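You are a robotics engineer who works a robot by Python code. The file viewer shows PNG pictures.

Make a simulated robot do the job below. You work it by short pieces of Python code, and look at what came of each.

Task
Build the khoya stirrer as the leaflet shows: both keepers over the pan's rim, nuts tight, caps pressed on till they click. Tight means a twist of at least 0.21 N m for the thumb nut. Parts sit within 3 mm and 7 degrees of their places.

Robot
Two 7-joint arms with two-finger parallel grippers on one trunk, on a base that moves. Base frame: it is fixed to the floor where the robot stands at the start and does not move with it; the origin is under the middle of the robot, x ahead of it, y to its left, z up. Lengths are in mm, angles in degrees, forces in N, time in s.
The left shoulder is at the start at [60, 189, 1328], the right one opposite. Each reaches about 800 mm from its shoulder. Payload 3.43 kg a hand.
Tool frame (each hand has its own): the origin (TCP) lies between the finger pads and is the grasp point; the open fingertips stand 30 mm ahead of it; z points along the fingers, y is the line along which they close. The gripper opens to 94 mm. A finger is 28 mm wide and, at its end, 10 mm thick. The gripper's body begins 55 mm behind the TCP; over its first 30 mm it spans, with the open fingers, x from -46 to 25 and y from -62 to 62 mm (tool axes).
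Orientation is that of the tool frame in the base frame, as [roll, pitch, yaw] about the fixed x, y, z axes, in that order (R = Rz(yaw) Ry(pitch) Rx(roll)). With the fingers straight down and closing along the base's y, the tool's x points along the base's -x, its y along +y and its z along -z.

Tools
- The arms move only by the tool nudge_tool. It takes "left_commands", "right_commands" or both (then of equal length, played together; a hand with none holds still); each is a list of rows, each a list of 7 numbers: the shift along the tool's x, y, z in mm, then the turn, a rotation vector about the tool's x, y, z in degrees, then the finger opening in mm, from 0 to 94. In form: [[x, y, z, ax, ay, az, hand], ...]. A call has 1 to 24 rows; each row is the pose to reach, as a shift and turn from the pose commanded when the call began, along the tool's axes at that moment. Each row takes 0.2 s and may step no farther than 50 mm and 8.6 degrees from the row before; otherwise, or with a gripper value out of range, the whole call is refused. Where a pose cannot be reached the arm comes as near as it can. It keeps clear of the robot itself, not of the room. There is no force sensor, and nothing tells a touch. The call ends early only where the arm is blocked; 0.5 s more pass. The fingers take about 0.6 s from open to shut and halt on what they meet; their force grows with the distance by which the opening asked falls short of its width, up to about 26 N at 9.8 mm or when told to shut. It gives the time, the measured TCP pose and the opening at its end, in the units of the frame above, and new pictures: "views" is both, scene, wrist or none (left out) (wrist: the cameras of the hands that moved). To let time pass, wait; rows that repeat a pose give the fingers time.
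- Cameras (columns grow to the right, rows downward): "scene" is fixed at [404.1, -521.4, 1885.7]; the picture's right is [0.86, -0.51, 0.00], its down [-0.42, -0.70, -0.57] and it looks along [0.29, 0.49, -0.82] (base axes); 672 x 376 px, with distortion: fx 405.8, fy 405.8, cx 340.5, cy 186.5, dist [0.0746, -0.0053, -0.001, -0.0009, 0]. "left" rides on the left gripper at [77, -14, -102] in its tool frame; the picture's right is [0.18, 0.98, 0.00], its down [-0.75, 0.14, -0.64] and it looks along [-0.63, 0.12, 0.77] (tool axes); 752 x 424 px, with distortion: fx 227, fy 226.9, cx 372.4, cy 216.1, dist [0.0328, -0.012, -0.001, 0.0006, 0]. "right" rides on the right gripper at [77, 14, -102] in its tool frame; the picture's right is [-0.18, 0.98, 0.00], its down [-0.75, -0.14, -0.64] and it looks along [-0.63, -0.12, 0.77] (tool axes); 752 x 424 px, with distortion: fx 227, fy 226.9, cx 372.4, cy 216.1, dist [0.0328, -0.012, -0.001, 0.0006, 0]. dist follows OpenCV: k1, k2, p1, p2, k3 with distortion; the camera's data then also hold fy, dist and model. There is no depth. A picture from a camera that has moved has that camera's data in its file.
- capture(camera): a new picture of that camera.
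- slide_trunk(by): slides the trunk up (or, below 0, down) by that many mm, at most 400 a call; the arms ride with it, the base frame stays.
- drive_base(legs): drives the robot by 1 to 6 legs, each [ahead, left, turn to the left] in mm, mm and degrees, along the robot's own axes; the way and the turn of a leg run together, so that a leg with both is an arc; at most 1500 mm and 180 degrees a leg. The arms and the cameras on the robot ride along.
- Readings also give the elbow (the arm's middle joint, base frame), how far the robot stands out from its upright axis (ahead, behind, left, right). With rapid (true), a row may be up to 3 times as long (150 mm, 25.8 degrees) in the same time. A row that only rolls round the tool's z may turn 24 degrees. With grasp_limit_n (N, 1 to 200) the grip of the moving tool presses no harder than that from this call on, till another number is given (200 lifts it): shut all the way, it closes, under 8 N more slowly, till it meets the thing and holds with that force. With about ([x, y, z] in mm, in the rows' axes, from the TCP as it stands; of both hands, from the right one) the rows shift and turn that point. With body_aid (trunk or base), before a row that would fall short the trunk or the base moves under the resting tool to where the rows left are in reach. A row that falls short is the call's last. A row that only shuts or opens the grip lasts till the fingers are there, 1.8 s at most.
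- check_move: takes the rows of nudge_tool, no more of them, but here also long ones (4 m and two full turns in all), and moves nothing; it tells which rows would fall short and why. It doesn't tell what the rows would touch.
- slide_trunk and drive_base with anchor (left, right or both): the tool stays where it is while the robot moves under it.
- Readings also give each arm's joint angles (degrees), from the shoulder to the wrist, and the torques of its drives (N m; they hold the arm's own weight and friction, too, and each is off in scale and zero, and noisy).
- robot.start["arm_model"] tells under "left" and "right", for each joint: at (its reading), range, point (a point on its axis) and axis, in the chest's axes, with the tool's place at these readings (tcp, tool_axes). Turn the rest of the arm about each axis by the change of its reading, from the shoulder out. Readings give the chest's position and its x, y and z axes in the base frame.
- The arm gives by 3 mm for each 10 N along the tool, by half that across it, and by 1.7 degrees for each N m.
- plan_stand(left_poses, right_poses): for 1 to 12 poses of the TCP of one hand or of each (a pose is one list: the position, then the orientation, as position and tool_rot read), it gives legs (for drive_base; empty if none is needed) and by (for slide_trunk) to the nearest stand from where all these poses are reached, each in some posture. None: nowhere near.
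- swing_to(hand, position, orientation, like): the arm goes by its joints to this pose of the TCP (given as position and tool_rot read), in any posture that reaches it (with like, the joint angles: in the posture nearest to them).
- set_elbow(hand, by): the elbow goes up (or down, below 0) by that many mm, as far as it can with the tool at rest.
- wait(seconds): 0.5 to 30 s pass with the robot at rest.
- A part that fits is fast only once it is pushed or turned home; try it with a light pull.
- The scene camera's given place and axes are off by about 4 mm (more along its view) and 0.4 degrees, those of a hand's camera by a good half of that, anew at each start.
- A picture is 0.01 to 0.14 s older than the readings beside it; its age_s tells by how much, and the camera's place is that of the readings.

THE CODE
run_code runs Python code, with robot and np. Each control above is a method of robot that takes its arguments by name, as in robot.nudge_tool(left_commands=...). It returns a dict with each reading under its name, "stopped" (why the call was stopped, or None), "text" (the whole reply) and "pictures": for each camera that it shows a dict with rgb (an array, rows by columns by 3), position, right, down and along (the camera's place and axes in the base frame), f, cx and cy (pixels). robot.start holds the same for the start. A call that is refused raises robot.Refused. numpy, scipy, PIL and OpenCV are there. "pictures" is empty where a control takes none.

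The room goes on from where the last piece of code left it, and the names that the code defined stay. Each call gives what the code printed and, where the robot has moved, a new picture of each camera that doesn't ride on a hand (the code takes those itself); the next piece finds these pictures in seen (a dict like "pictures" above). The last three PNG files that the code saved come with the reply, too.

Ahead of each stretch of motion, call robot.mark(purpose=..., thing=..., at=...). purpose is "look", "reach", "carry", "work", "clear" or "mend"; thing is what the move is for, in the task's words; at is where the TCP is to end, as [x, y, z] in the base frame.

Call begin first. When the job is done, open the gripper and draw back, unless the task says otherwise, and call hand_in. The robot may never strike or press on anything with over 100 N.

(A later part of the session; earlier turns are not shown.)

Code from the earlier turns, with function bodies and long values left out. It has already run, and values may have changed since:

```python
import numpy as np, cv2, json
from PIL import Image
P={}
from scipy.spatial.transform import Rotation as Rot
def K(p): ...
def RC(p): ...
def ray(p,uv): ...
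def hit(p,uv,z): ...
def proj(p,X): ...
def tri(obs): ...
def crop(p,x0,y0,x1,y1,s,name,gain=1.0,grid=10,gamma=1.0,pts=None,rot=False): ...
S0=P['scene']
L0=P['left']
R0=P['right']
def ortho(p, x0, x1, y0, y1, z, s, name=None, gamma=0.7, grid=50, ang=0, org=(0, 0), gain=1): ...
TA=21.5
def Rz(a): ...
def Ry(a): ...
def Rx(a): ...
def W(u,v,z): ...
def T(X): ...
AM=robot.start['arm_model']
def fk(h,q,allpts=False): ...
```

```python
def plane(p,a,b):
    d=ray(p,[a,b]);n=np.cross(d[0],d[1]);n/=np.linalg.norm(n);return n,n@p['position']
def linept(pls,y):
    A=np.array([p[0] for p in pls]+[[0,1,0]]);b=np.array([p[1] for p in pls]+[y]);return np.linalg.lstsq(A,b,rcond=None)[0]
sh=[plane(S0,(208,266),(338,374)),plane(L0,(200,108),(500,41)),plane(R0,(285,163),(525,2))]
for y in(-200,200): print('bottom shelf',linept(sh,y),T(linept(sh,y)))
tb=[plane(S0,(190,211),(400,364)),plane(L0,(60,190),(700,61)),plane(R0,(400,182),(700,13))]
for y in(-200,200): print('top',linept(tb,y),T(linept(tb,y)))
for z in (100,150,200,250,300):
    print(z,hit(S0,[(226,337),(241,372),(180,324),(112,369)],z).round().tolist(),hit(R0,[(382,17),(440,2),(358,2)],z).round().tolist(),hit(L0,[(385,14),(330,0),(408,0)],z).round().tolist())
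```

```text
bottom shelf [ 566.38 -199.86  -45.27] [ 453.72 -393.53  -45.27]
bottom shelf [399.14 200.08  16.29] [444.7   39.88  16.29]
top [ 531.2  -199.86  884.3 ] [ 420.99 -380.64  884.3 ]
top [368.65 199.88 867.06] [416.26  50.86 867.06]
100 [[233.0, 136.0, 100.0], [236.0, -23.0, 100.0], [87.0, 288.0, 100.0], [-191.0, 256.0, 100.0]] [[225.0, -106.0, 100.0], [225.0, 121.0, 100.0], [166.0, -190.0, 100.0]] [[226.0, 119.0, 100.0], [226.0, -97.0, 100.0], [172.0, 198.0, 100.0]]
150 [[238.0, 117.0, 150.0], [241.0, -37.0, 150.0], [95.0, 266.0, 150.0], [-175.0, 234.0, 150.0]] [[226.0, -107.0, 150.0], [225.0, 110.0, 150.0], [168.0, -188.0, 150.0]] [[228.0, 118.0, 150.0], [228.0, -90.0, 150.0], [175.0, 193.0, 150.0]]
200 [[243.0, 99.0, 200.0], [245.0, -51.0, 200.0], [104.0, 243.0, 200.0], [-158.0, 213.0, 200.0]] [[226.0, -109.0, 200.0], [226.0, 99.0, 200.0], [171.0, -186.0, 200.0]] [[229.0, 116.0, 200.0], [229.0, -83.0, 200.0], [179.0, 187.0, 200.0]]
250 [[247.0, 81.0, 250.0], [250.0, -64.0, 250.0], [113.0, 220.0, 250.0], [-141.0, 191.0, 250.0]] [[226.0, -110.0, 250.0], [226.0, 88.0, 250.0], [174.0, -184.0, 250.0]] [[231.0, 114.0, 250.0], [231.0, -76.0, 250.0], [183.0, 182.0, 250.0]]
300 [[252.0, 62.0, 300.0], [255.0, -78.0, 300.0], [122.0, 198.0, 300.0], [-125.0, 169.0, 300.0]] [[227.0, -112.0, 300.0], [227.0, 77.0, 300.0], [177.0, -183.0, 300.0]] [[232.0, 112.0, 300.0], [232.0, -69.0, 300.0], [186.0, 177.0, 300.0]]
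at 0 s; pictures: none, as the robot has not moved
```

```python
rough=dict(long1=((356.3,231),935),long2=((376.8,244.5),935),nut1=((367.5,226),880),nut2=((470.3,270),880),bush=((393,192),880),collar=((423.5,204.3),890),
keep1=((437,222),880),keep2=((433,314.5),872),short1=((476,217),895),short2=((413.7,300.5),895),grip=((414.7,258),900),capr=((407.6,240),875),capk=((420.7,247.5),875),
arm=((445,256),885),crank=((376.5,277.5),885),blade1=((414,166),930),blade2=((436,178),930),shaft=((211,41),1022),bridge=((231.5,128),890),rodL=((222.8,177.5),872),rodR=((316,221.5),872),centre=((268,199.5),872),pan=((184,119),865),rodLtop=((210,146.5),1030),rodRtop=((313,191.5),1030))
for k,(uv,z) in rough.items(): print(k,hit(S0,uv,z).round(),T(hit(S0,uv,z)).round())
print(T([696,446,858]),T(hit(S0,(371,185),860)),T([832,496,1125]))
```

```text
long1 [707. -93. 935.] [ 624. -346.  935.]
long2 [ 732. -154.  935.] [ 624. -411.  935.]
nut1 [760. -71. 880.] [ 681. -344.  880.]
nut2 [ 921. -318.  880.] [ 740. -634.  880.]
bush [889. -12. 880.] [ 823. -337.  880.]
collar [935. -97. 890.] [ 835. -433.  890.]
keep1 [ 937. -160.  880.] [ 813. -492.  880.]
keep2 [ 767. -360.  872.] [ 581. -616.  872.]
short1 [1033. -208.  895.] [ 885. -572.  895.]
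short2 [ 739. -313.  895.] [ 573. -562.  895.]
grip [ 808. -224.  900.] [ 669. -504.  900.]
capr [ 834. -163.  875.] [ 716. -457.  875.]
capk [ 851. -199.  875.] [ 719. -497.  875.]
arm [ 887. -255.  885.] [ 732. -563.  885.]
crank [ 696. -213.  885.] [ 569. -453.  885.]
blade1 [972.   8. 930.] [ 908. -349.  930.]
blade2 [1001.  -60.  930.] [ 909. -423.  930.]
shaft [ 643.  743. 1022.] [ 870.  456. 1022.]
bridge [571. 467. 890.] [702. 225. 890.]
rodL [473. 304. 872.] [551. 110. 872.]
rodR [644.  21. 872.] [ 606. -217.  872.]
centre [557. 160. 872.] [577. -55. 872.]
pan [452. 611. 865.] [645. 403. 865.]
rodLtop [ 471.  293. 1030.] [ 546.  100. 1030.]
rodRtop [ 642.   18. 1030.] [ 604. -219. 1030.]
[811.03 159.88 858.  ] [ 815.86 -262.68  860.  ] [ 955.89  156.56 1125.  ]
at 0 s; pictures: none, as the robot has not moved
```

```python
a=ortho(S0,-350,500,-400,450,130,.7,gamma=.5,grid=100)
b=ortho(L0,-350,500,-400,450,130,.7,gamma=.5,grid=100)
c=ortho(R0,-350,500,-400,450,130,.7,gamma=.5,grid=100)
Image.fromarray(np.hstack([a,b,c])).save('a.png')
for pose in ([600,-189,900,180,0,180],[620,-189,900,180,0,180],[640,-189,900,180,0,180],[660,-189,900,180,0,180]):
    print(pose,robot.plan_stand(right_poses=[pose])['text'][:400])
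```

```text
[600, -189, 900, 180, 0, 180] legs: [[150.0, -75.0, 0.0]]
by: 0.0
[620, -189, 900, 180, 0, 180] legs: [[150.0, -75.0, 0.0]]
by: 0.0
[640, -189, 900, 180, 0, 180] legs: [[150.0, -75.0, 0.0]]
by: -100.0
[660, -189, 900, 180, 0, 180] legs: [[150.0, -75.0, 0.0]]
by: -100.0
at 0 s; pictures: scene, a.png
```

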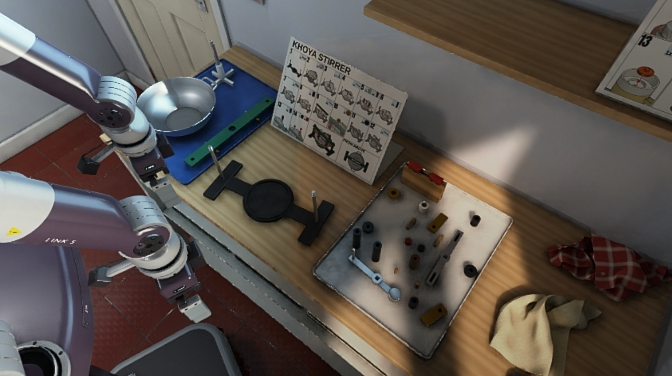

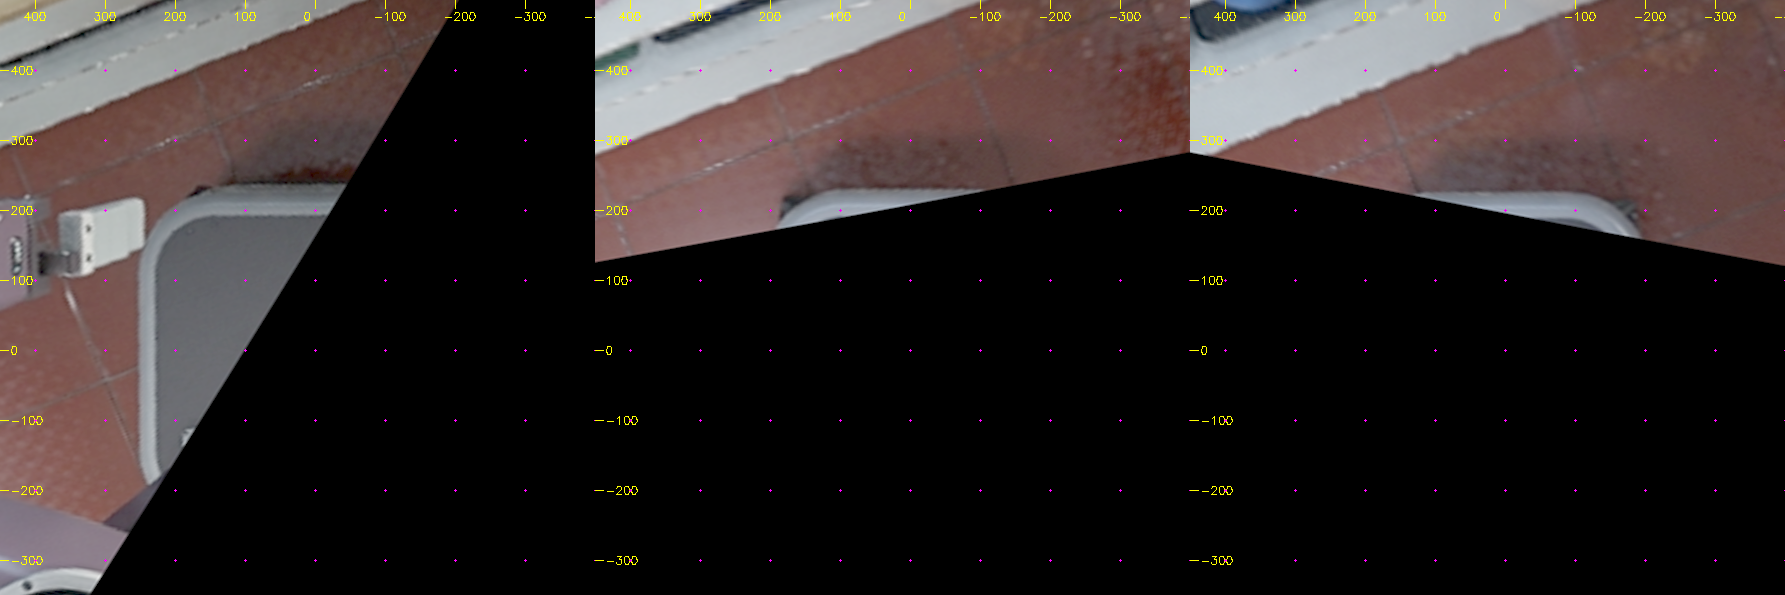

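```python
import pickle,os
from scipy.spatial.transform import Slerp
from scipy.optimize import least_squares
ST=dict(robot.start); LOG=[]; PICS=[]
def upd(r):
    global ST
    ST={**ST,**{k:v for k,v in r.items() if k!='pictures'}}; LOG.append({k:v for k,v in r.items() if k not in('pictures',)})
    if r.get('stopped'): print('STOPPED',r['stopped'])
    return r
def pose(h,s=None):
    s=s or ST
    return np.array(s[h+'_position'],float),Rot.from_euler('xyz',s[h+'_tool_rot'],degrees=True).as_matrix()
def show(h):
    X,R=pose(h);Rt=Rz(-TA)@R
    print(h,'T',T(X).round(1),'z',Rt[:,2].round(3),'yaw',round(np.degrees(np.arctan2(-Rt[0,1],Rt[1,1])),1),'grip',ST[h+'_grip_width'],'q',ST[h+'_joint angles'],'t',ST['time'])
def snap(c,tag='',n=1):
    ims=[]
    for i in range(n):
        r=robot.capture(camera=c);p=dict(r['pictures'][c]);ims.append(p['rgb'].astype(np.float32))
    p['rgb']=np.mean(ims,0).round().astype(np.uint8);p['cam']=c;p['tag']=tag;p['id']=len(PICS)
    if c!='scene': p['tcp']=pose(c);p['grip']=ST[c+'_grip_width']
    PICS.append(p);return p
for c in('scene','left','right'):
    p=P[c];p['cam']=c;p['tag']='start';p['id']=len(PICS)
    if c!='scene': p['tcp']=pose(c);p['grip']=94
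    PICS.append(p)
def nomcam(h):
    p=P[h];X,R=p['tcp'];return R.T@(p['position']-X),R.T@RC(p)
for h in('left','right'): print(nomcam(h))
def TR(yaw=0,tilt=0,roll=0):
    # tool down, yaw about the vertical from the table's axes, tilt: fingers forward, roll: fingers to the left
    return Rz(TA+yaw)@Ry(-tilt)@Rx(roll)@np.diag([-1.,1,-1])
def plan(h,wps,start=None,v=40,w=7.0,smooth=1.5):
    # wps: (pos,R,grip[,mm per row]) ; returns poses for 0.2 s rows
    X,R=start[:2] if start else pose(h); g=start[2] if start else GR[h]
    ts=[0];Xs=[X];Rs=[R];gs=[g]
    for wp in wps:
        X2=Xs[-1] if wp[0] is None else np.array(wp[0],float);R2=Rs[-1] if wp[1] is None else wp[1];g2=gs[-1] if wp[2] is None else wp[2]
        vv=wp[3] if len(wp)>3 else v
        rv=np.degrees(Rot.from_matrix(Rs[-1].T@R2).as_rotvec())
        ww=w*2.6 if np.linalg.norm(rv[:2])<0.05 and np.linalg.norm(X2-Xs[-1])<0.05 else w
        d=max(np.linalg.norm(X2-Xs[-1])/vv,np.linalg.norm(rv)/ww,0.3)
        ts.append(ts[-1]+d);Xs.append(X2);Rs.append(R2);gs.append(g2)
    ts=np.array(ts);Xs=np.array(Xs);sl=Slerp(ts,Rot.from_matrix(np.array(Rs)))
    n=int(np.ceil(ts[-1]+smooth));out=[]
    for i in range(1,n+1):
        t=i*(ts[-1]+smooth)/n;tt=np.clip(np.linspace(t-smooth,t,15),0,ts[-1])
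        out.append((np.array([np.interp(tt,ts,Xs[:,k]).mean() for k in range(3)]),sl(tt).mean().as_matrix(),float(np.interp(tt,ts,gs).mean())))
    return out
GR={'left':94.,'right':94.}
def rows(ps,X,R):
    return [[*map(float,R.T@(p[0]-X)),*map(float,np.degrees(Rot.from_matrix(R.T@p[1]).as_rotvec())),float(np.clip(round(p[2],2),0,94))] for p in ps]
def check(h,wps,**k):
    ps=plan(h,wps,**k);st=max(1,int(np.ceil(len(ps)/24)));ps=ps[::-1][::st][::-1]
    r=robot.check_move(**{h+'_commands':rows(ps,*pose(h))});print(len(ps),r['text'][:700]);return r
def go(h,wps,kw={},**k):
    ps=plan(h,wps,**k);X,R=pose(h)
    if k.get('start'): X,R=k['start'][:2]
    nch=int(np.ceil(len(ps)/24));sz=int(np.ceil(len(ps)/nch))
    for i in range(0,len(ps),sz):
        ch=ps[i:i+sz];r=upd(robot.nudge_tool(**{h+'_commands':rows(ch,X,R)},**kw));X,R=ch[-1][:2];GR[h]=ch[-1][2]
        if r.get('stopped'): print(r['text']);break
    X2,R2=pose(h);print('err',T(X2-X).round(1),np.degrees(Rot.from_matrix(R2@R.T).as_rotvec()).round(2),end=' ');show(h);return r
def mark(p,t,at): robot.mark(purpose=p,thing=t,at=[float(round(a,1)) for a in at])
def leafpose(sf,d,phi,v=-52):
    e=np.array([.474,0,.880]);n=np.array([-.880,0,.474]);c=np.array([813,v,860])+sf*e+d*n
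    al=-n*np.cos(np.radians(phi))+e*np.sin(np.radians(phi));rt=np.array([0,1.,0]);dn=np.cross(al,rt)
    Rc=Rz(TA)@np.stack([rt,dn,al],1);t,Rm=nomcam('right');R=Rc@Rm.T
    U,_,V=np.linalg.svd(R);R=U@V
    return Rz(TA)@c-R@t,R
for a in((204,180,35),(150,185,25),(100,190,15)):
    X,R=leafpose(*a);print(T(X),T(X-205*R[:,2]),T(X+30*R[:,2]))
mark('look','leaflet',leafpose(204,180,35)[0])
r=upd(robot.drive_base(legs=[[88,197,0]]));print(r['text'])
```

```text
(array([  77.75,  -14.4 , -101.53]), array([[ 0.18, -0.75, -0.63],
       [ 0.98,  0.14,  0.12],
       [-0.  , -0.64,  0.77]]))
(array([  78.05,   14.63, -102.  ]), array([[-0.18, -0.75, -0.63],
       [ 0.98, -0.14, -0.12],
       [-0.  , -0.64,  0.77]]))
[ 880.13  -52.21 1135.41] [ 708.62  -52.21 1247.7 ] [ 905.23  -52.21 1118.97]
[ 850.01  -52.21 1067.72] [ 700.61  -52.21 1208.09] [ 871.88  -52.21 1047.18]
[ 817.88  -52.21 1003.92] [ 695.12  -52.21 1168.1 ] [835.84 -52.21 979.9 ]
STOPPED stopped in leg 1: the robot was blocked (the scanner: something stands in the base's way); the commanded pose is now the measured one
time: 6.2
left_position: [420.6, 269.6, 1214.8]
left_tool_rot: [-180.0, -0.2, 179.9]
left_grip_width: 94.0
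left_joint angles: [-19.9, 10.5, 8.7, 126.2, 0.0, 34.6, 19.8]
left_joint torques: [0.23, -8.42, -7.47, -2.72, 0.04, -0.02, -0.13]
left_elbow: [247.6, 331.7, 1623.7]
right_position: [392.5, 21.0, 1214.2]
right_tool_rot: [180.0, -0.1, 179.7]
right_grip_width: 94.0
right_joint angles: [-6.4, 1.2, 14.2, 132.5, 0.0, 32.2, 6.4]
right_joint torques: [-0.22, -5.62, -6.12, -3.13, 0.05, 0.07, 0.02]
right_elbow: [221.9, 1.2, 1630.1]
trunk travel left (down, up): [-900.0, 90.0]
robot x, y, heading: [79.4, 179.6, 0.1]
stands out: [391.0, 248.0, 272.0, 261.0]
chest position: [83.2, 181.6, 1327.9]
chest axes: [[1.0, -0.0019, -0.0009], [0.0019, 1.0, 0.0002], [0.0009, -0.0002, 1.0]]
stopped in leg 1: the robot was blocked (the scanner: something stands in the base's way); the commanded pose is now the measured one
at 6 s; pictures: scene
```

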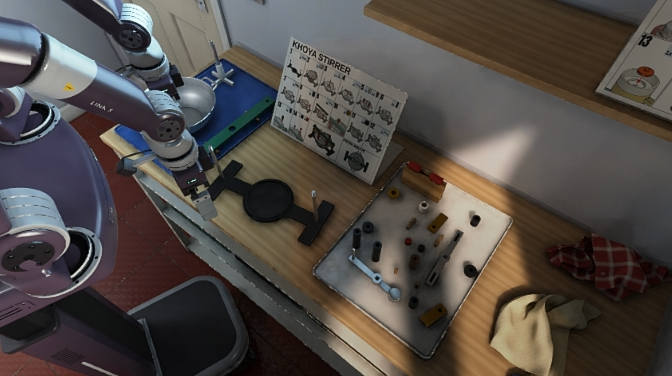

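```python
snap('left','A0');snap('right','A0')
print(T(ST['chest position']))
LP=[leafpose(*a) for a in((204,185,38),(150,185,25),(100,190,15))]
check('right',[(LP[0][0],LP[0][1],94),(LP[1][0],LP[1][1],94),(LP[2][0],LP[2][1],94)])
Image.fromarray(np.vstack([PICS[-2]['rgb'],PICS[-1]['rgb']])).resize((1128,1272),Image.LANCZOS).save('a.png')
```

```text
[ 143.97  138.47 1327.9 ]
19 every row is in reach
at 6 s; pictures: scene, a.png
```

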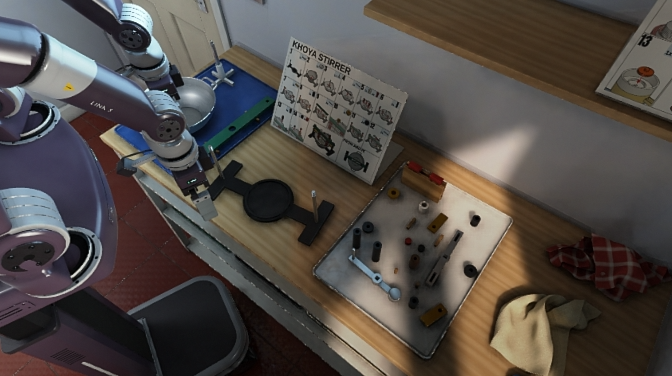

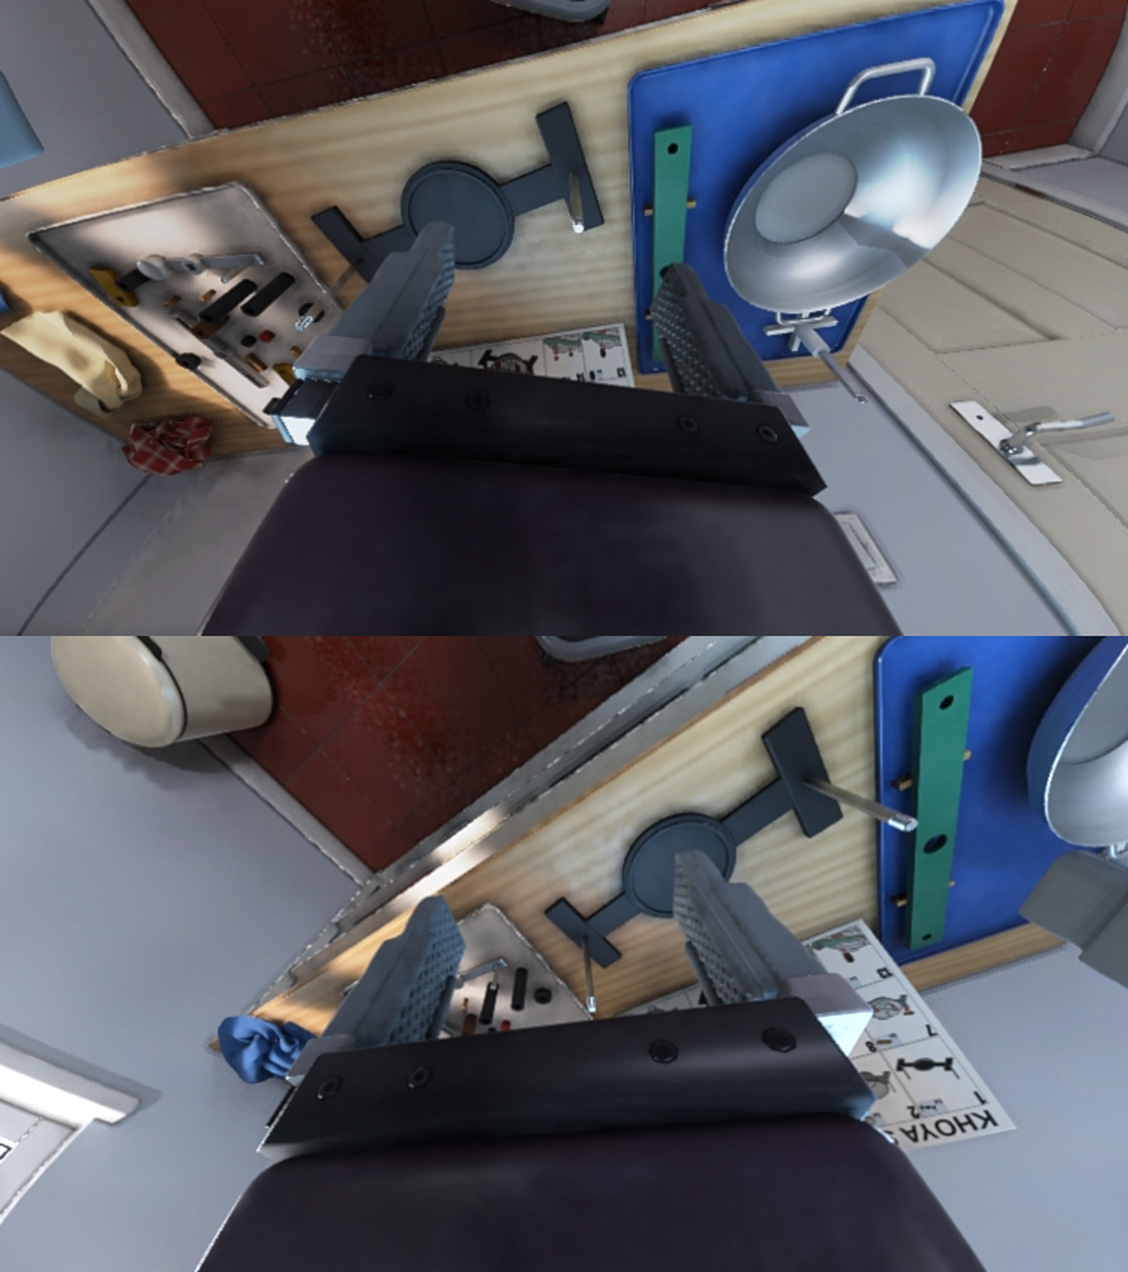

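```python
mark('look','leaflet',LP[0][0])
go('right',[(LP[0][0],LP[0][1],94)])
p=snap('right','leaf1',n=4)
def leaf(p,v0,v1,s0,s1,sc,name,gamma=.9):
    e=np.array([.474,0,.880]);vs=np.arange(v1,v0,-1/sc);ss=np.arange(s1,s0,-1/sc)
    V,S=np.meshgrid(vs,ss);X=np.stack([813+S*e[0],V,860+S*e[2]],-1).reshape(-1,3)@Rz(TA).T
    cc=(X-p['position'])@RC(p);x=cc[:,0]/cc[:,2];y=cc[:,1]/cc[:,2];r2=x*x+y*y;k1,k2,p1,p2,k3=p['dist'];f=1+k1*r2+k2*r2*r2
    u=p['f']*(x*f+2*p1*x*y+p2*(r2+2*x*x))+p['cx'];v=p['fy']*(y*f+p1*(r2+2*y*y)+2*p2*x*y)+p['cy']
    im=cv2.remap(p['rgb'],u.reshape(V.shape).astype(np.float32),v.reshape(V.shape).astype(np.float32),cv2.INTER_LANCZOS4)
    im=((im/255.)**gamma*255).astype(np.uint8);Image.fromarray(im).save(name);return im
crop(p,0,0,752,424,2,'a.png',grid=0,rot=True)
leaf(p,-60,170,160,290,7,'b.png');leaf(p,-270,-40,160,290,7,'c.png')
```

```text
err [1.1 1.9 0.9] [-0.16  0.11  0.28] right T [ 876.1  -50.3 1145.4] z [ 0.86  0.   -0.51] yaw 5.6 grip 94.0 q [-22.4, 75.4, 6.4, 38.1, -49.0, 0.7, 38.7] t 9.9
at 10 s; pictures: scene, a.png, b.png, c.png
```

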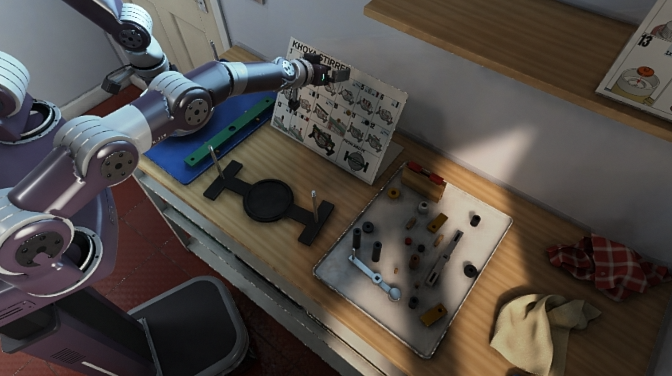

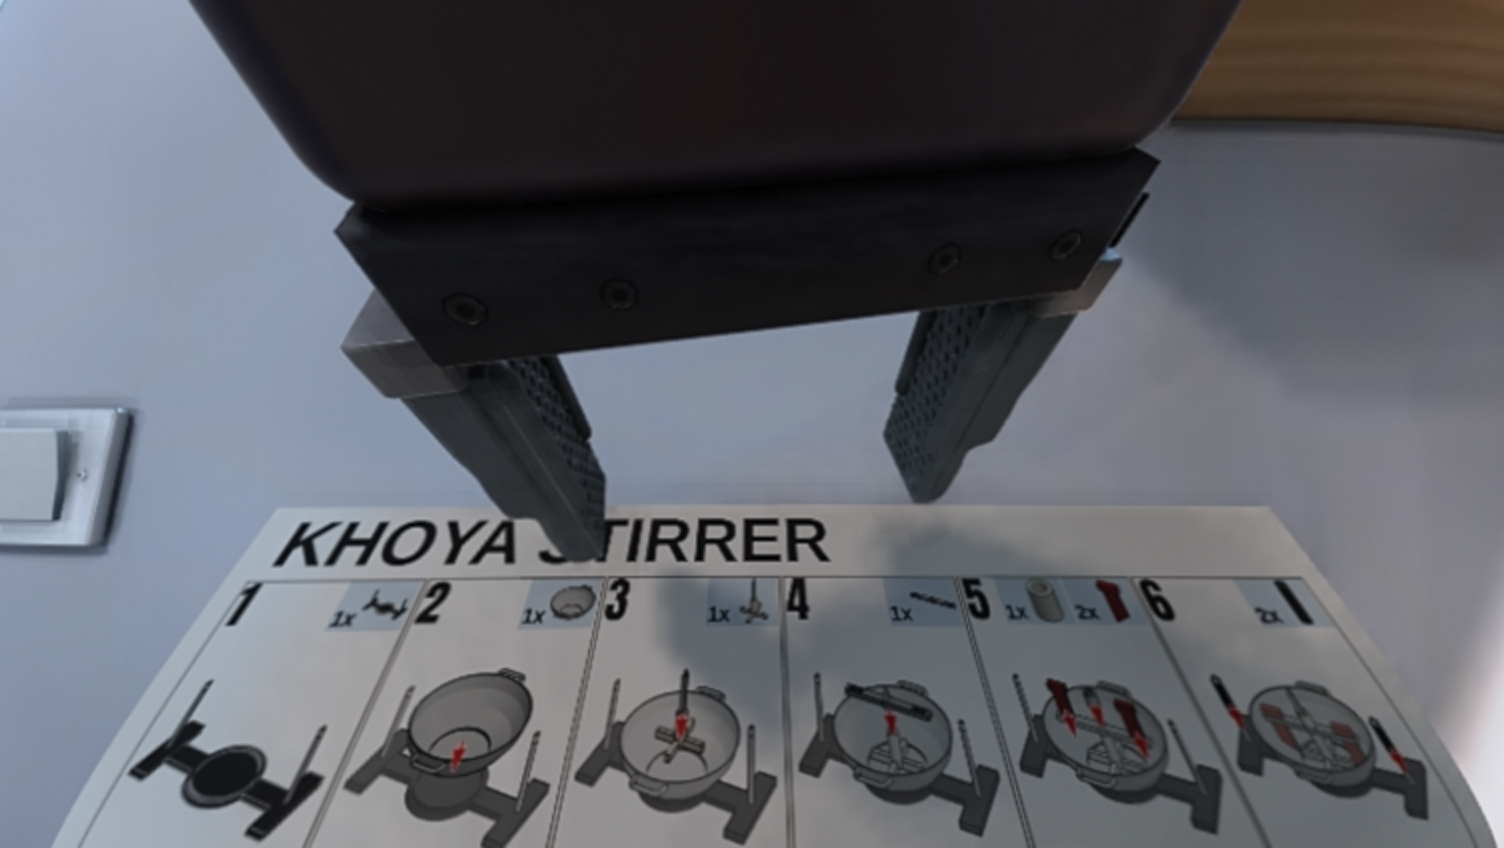

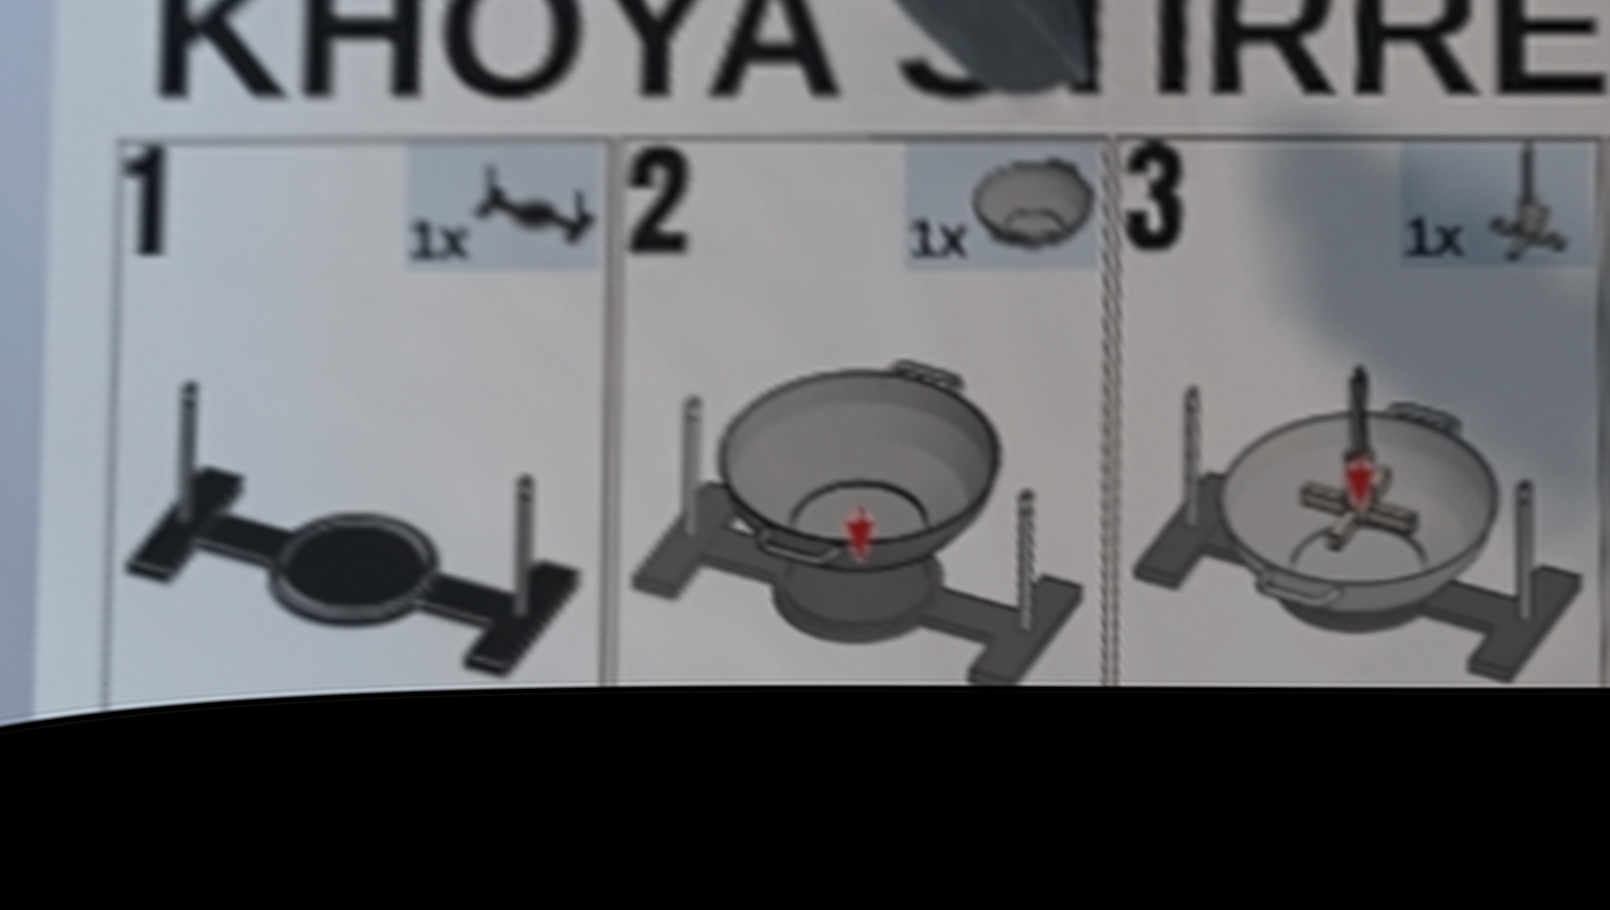

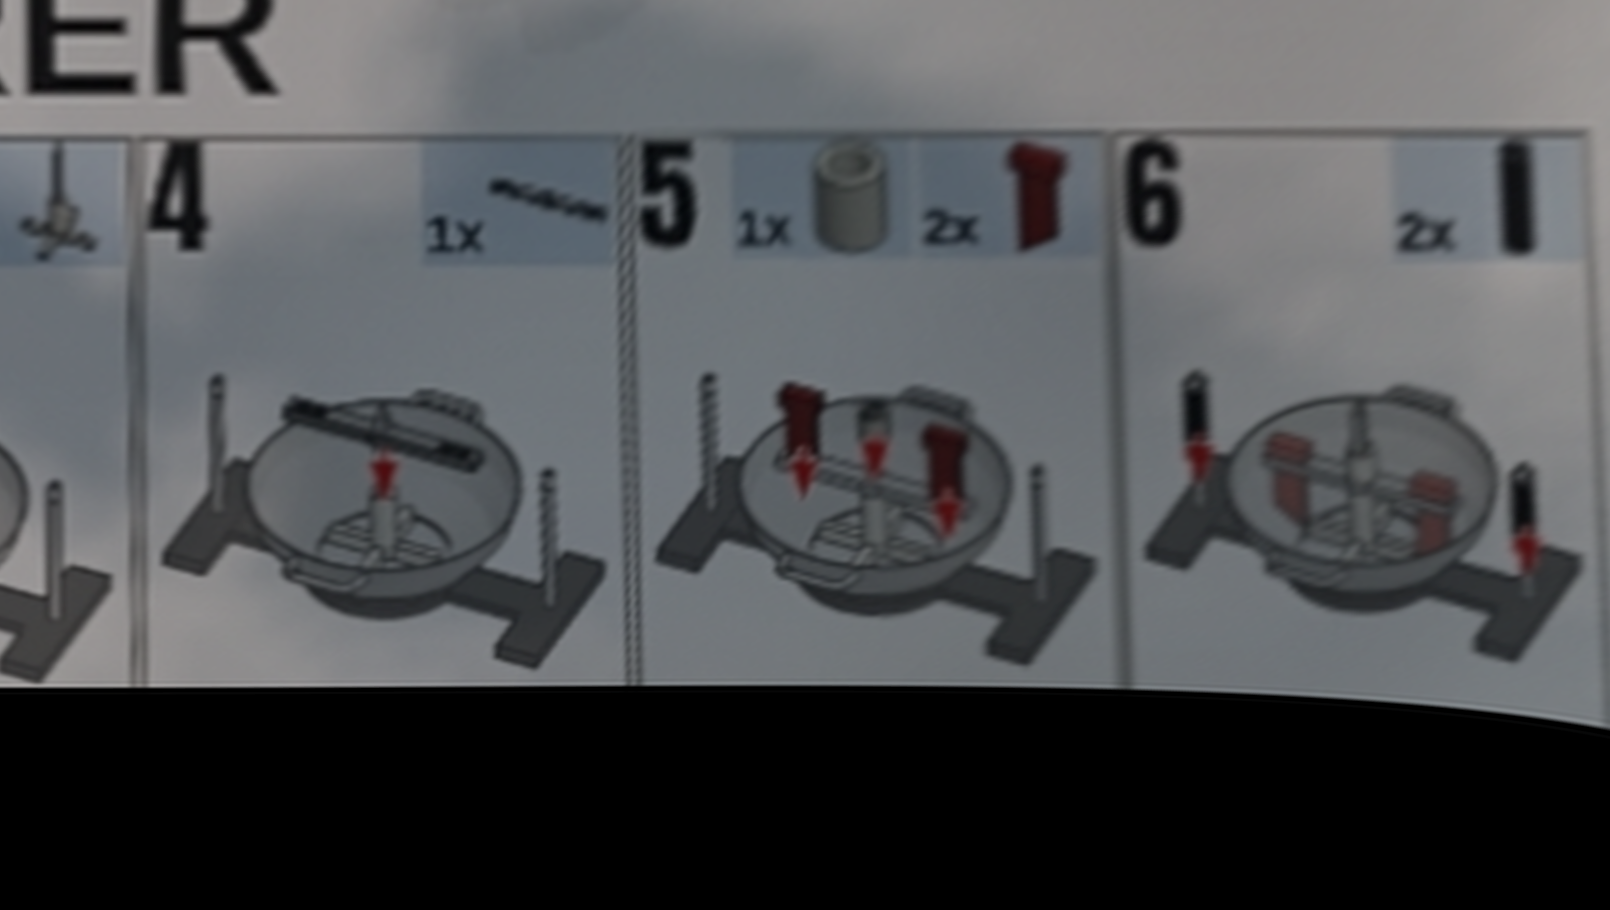

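```python
def sharp(im,name,amt=1.5,sg=6):
    f=im.astype(np.float32);f=f+amt*(f-cv2.GaussianBlur(f,(0,0),sg));lo,hi=np.percentile(f,[.5,99]);f=np.clip((f-lo)/(hi-lo),0,1)**.75*255
    Image.fromarray(f.astype(np.uint8)).save(name)
pl1=p
sharp(leaf(pl1,-265,-115,192,272,11,'a.png'),'a.png',sg=10)
LP[1]=leafpose(140,180,26)
mark('look','leaflet',LP[1][0])
go('right',[(LP[1][0],LP[1][1],94)])
pl2=p=snap('right','leaf2',n=4)
sharp(leaf(p,-60,170,60,195,7,'b.png'),'b.png');sharp(leaf(p,-270,-40,60,195,7,'c.png'),'c.png')
```

```text
err [-3.  -0.2  3.1] [ 0.33 -0.07 -0.13] right T [ 846.9  -52.4 1061.9] z [ 0.74  0.   -0.67] yaw 6.9 grip 94.0 q [-22.1, 90.7, -12.3, 45.9, -2.6, 7.6, -7.3] t 12.1
at 12 s; pictures: scene, a.png, b.png, c.png
```

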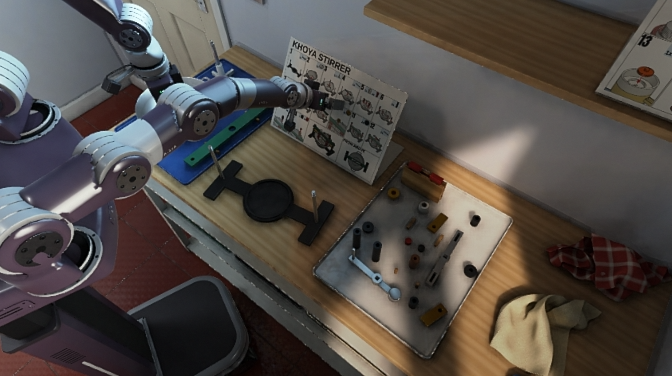

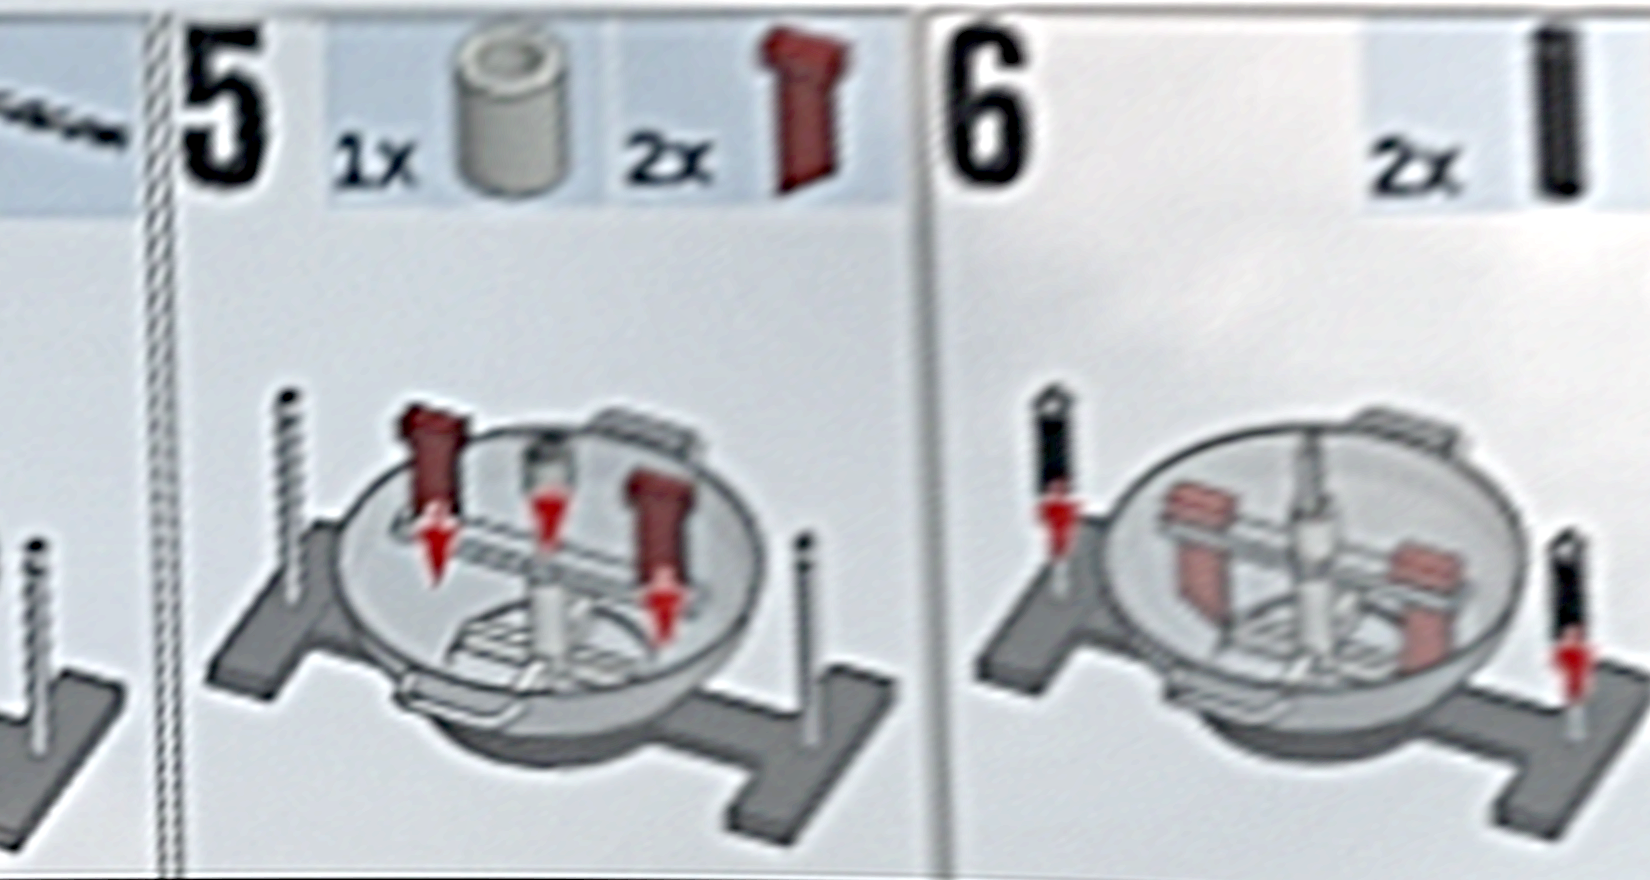

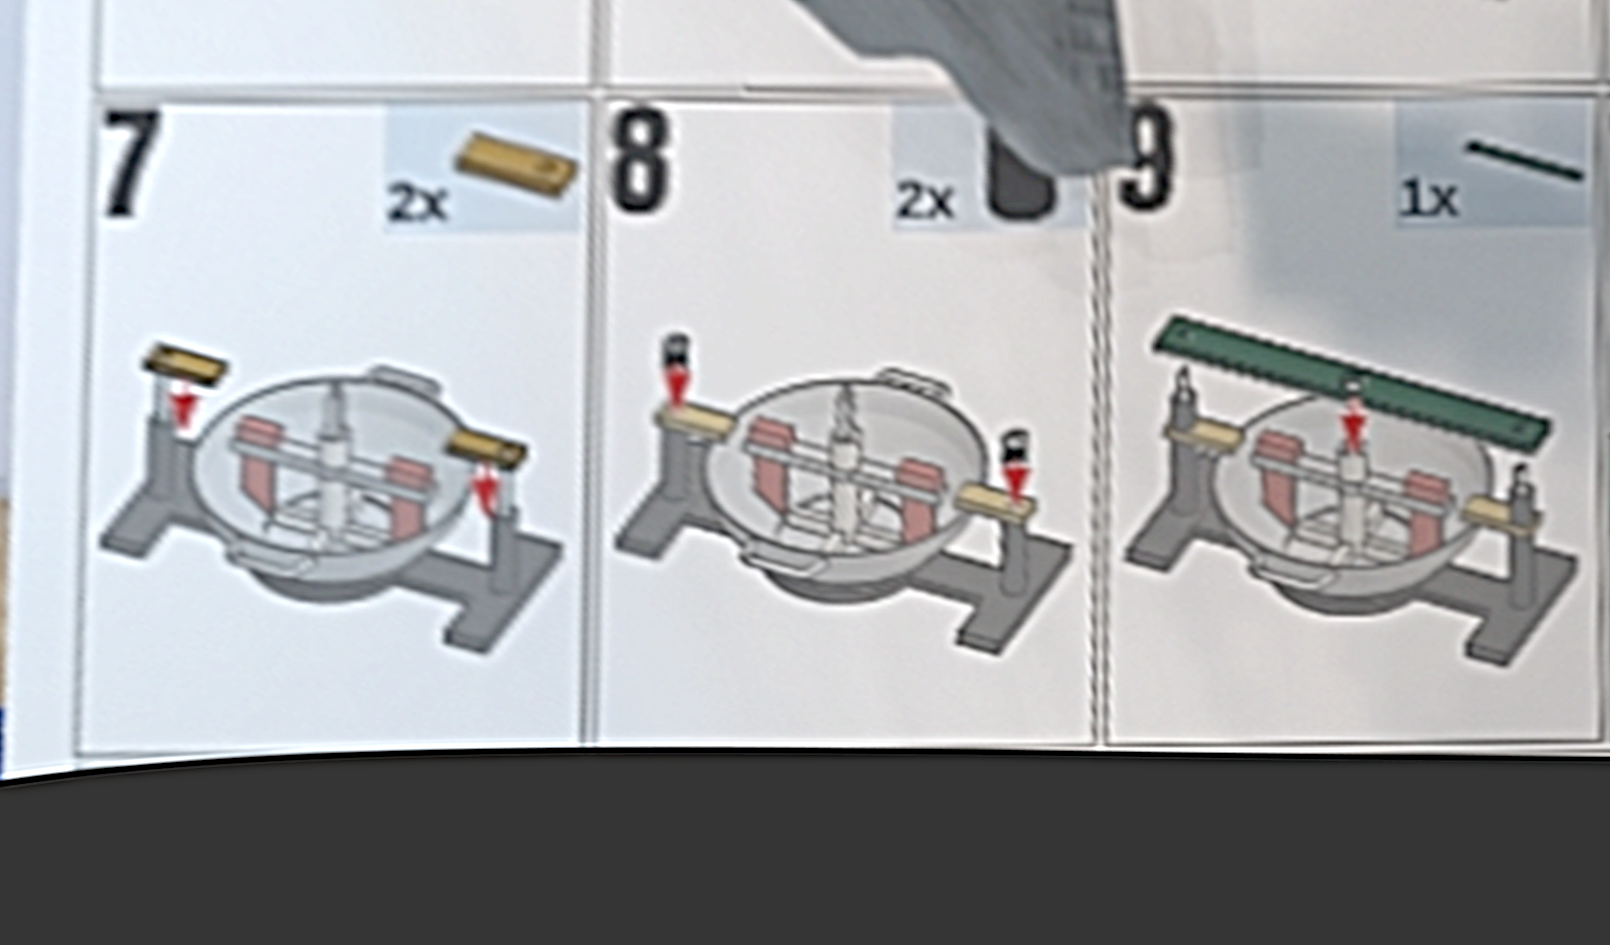

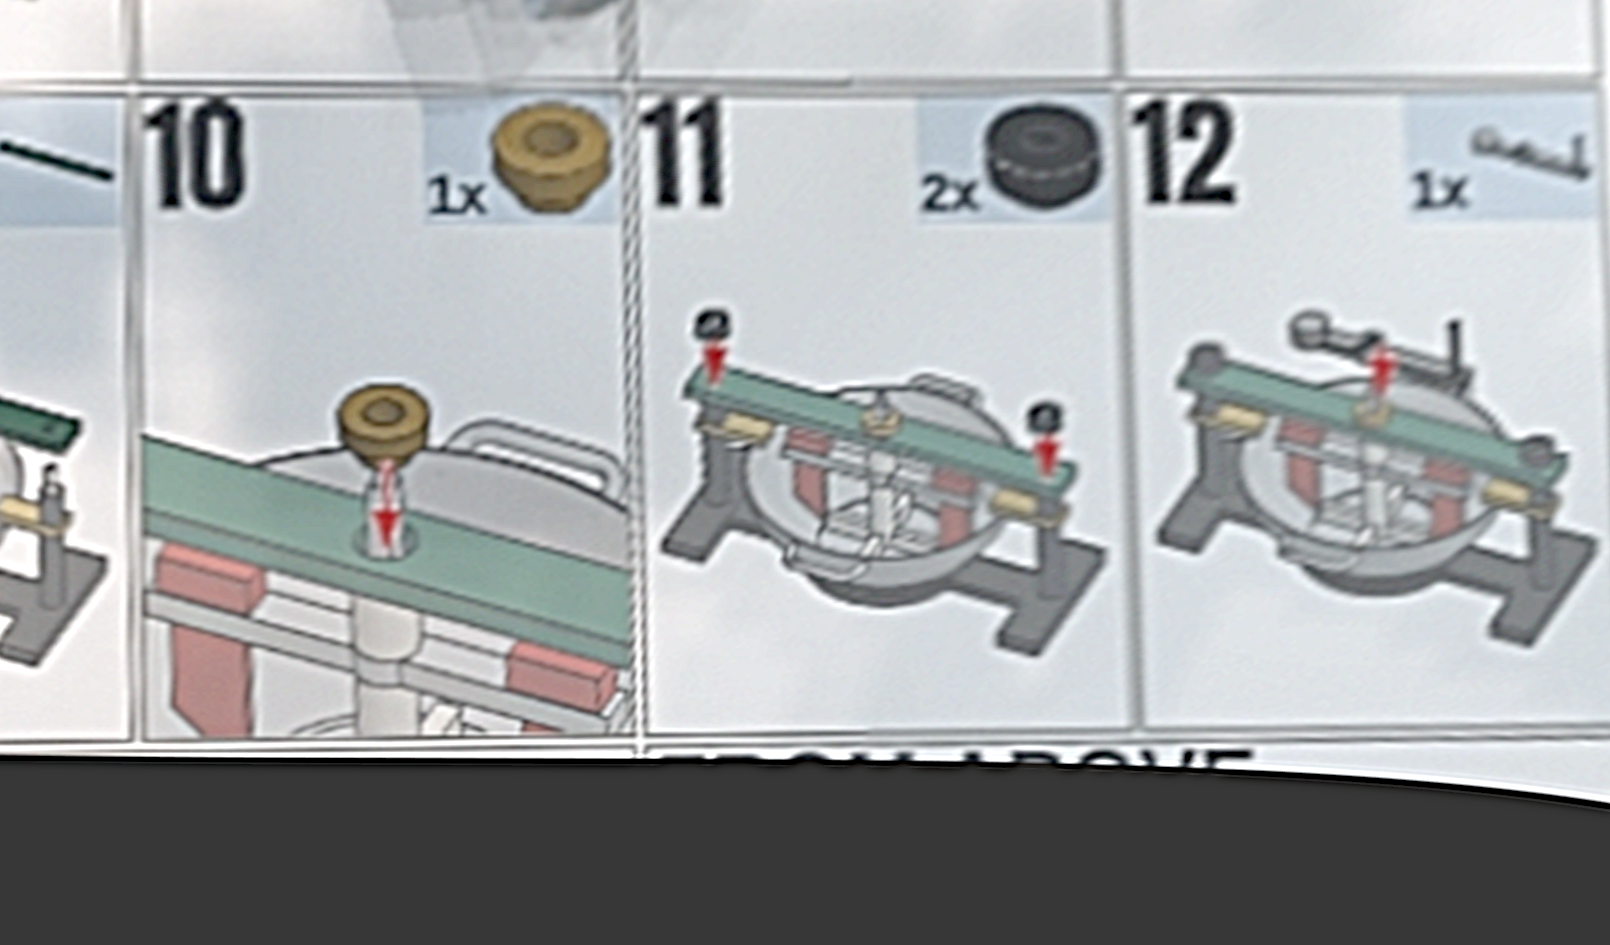

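```python
LP[2]=leafpose(80,190,17)
print(T(LP[2][0]))
mark('look','leaflet',LP[2][0])
go('right',[(LP[2][0],LP[2][1],94)])
pl3=p=snap('right','leaf3',n=4)
sharp(leaf(p,15,170,0,100,10,'a.png'),'a.png',sg=9);sharp(leaf(p,-130,25,0,100,10,'b.png'),'b.png',sg=9);sharp(leaf(p,-270,-115,0,100,10,'c.png'),'c.png',sg=9)
```

```text
[809.51 -52.21 990.7 ]
err [-0.6  1.  -4.1] [-0.14 -0.07 -0.15] right T [808.9 -51.2 986.6] z [ 0.63 -0.   -0.78] yaw 8.0 grip 94.0 q [-22.3, 94.8, -9.8, 44.5, -2.4, 11.7, -7.6] t 13.3
at 13 s; pictures: scene, a.png, b.png, c.png
```

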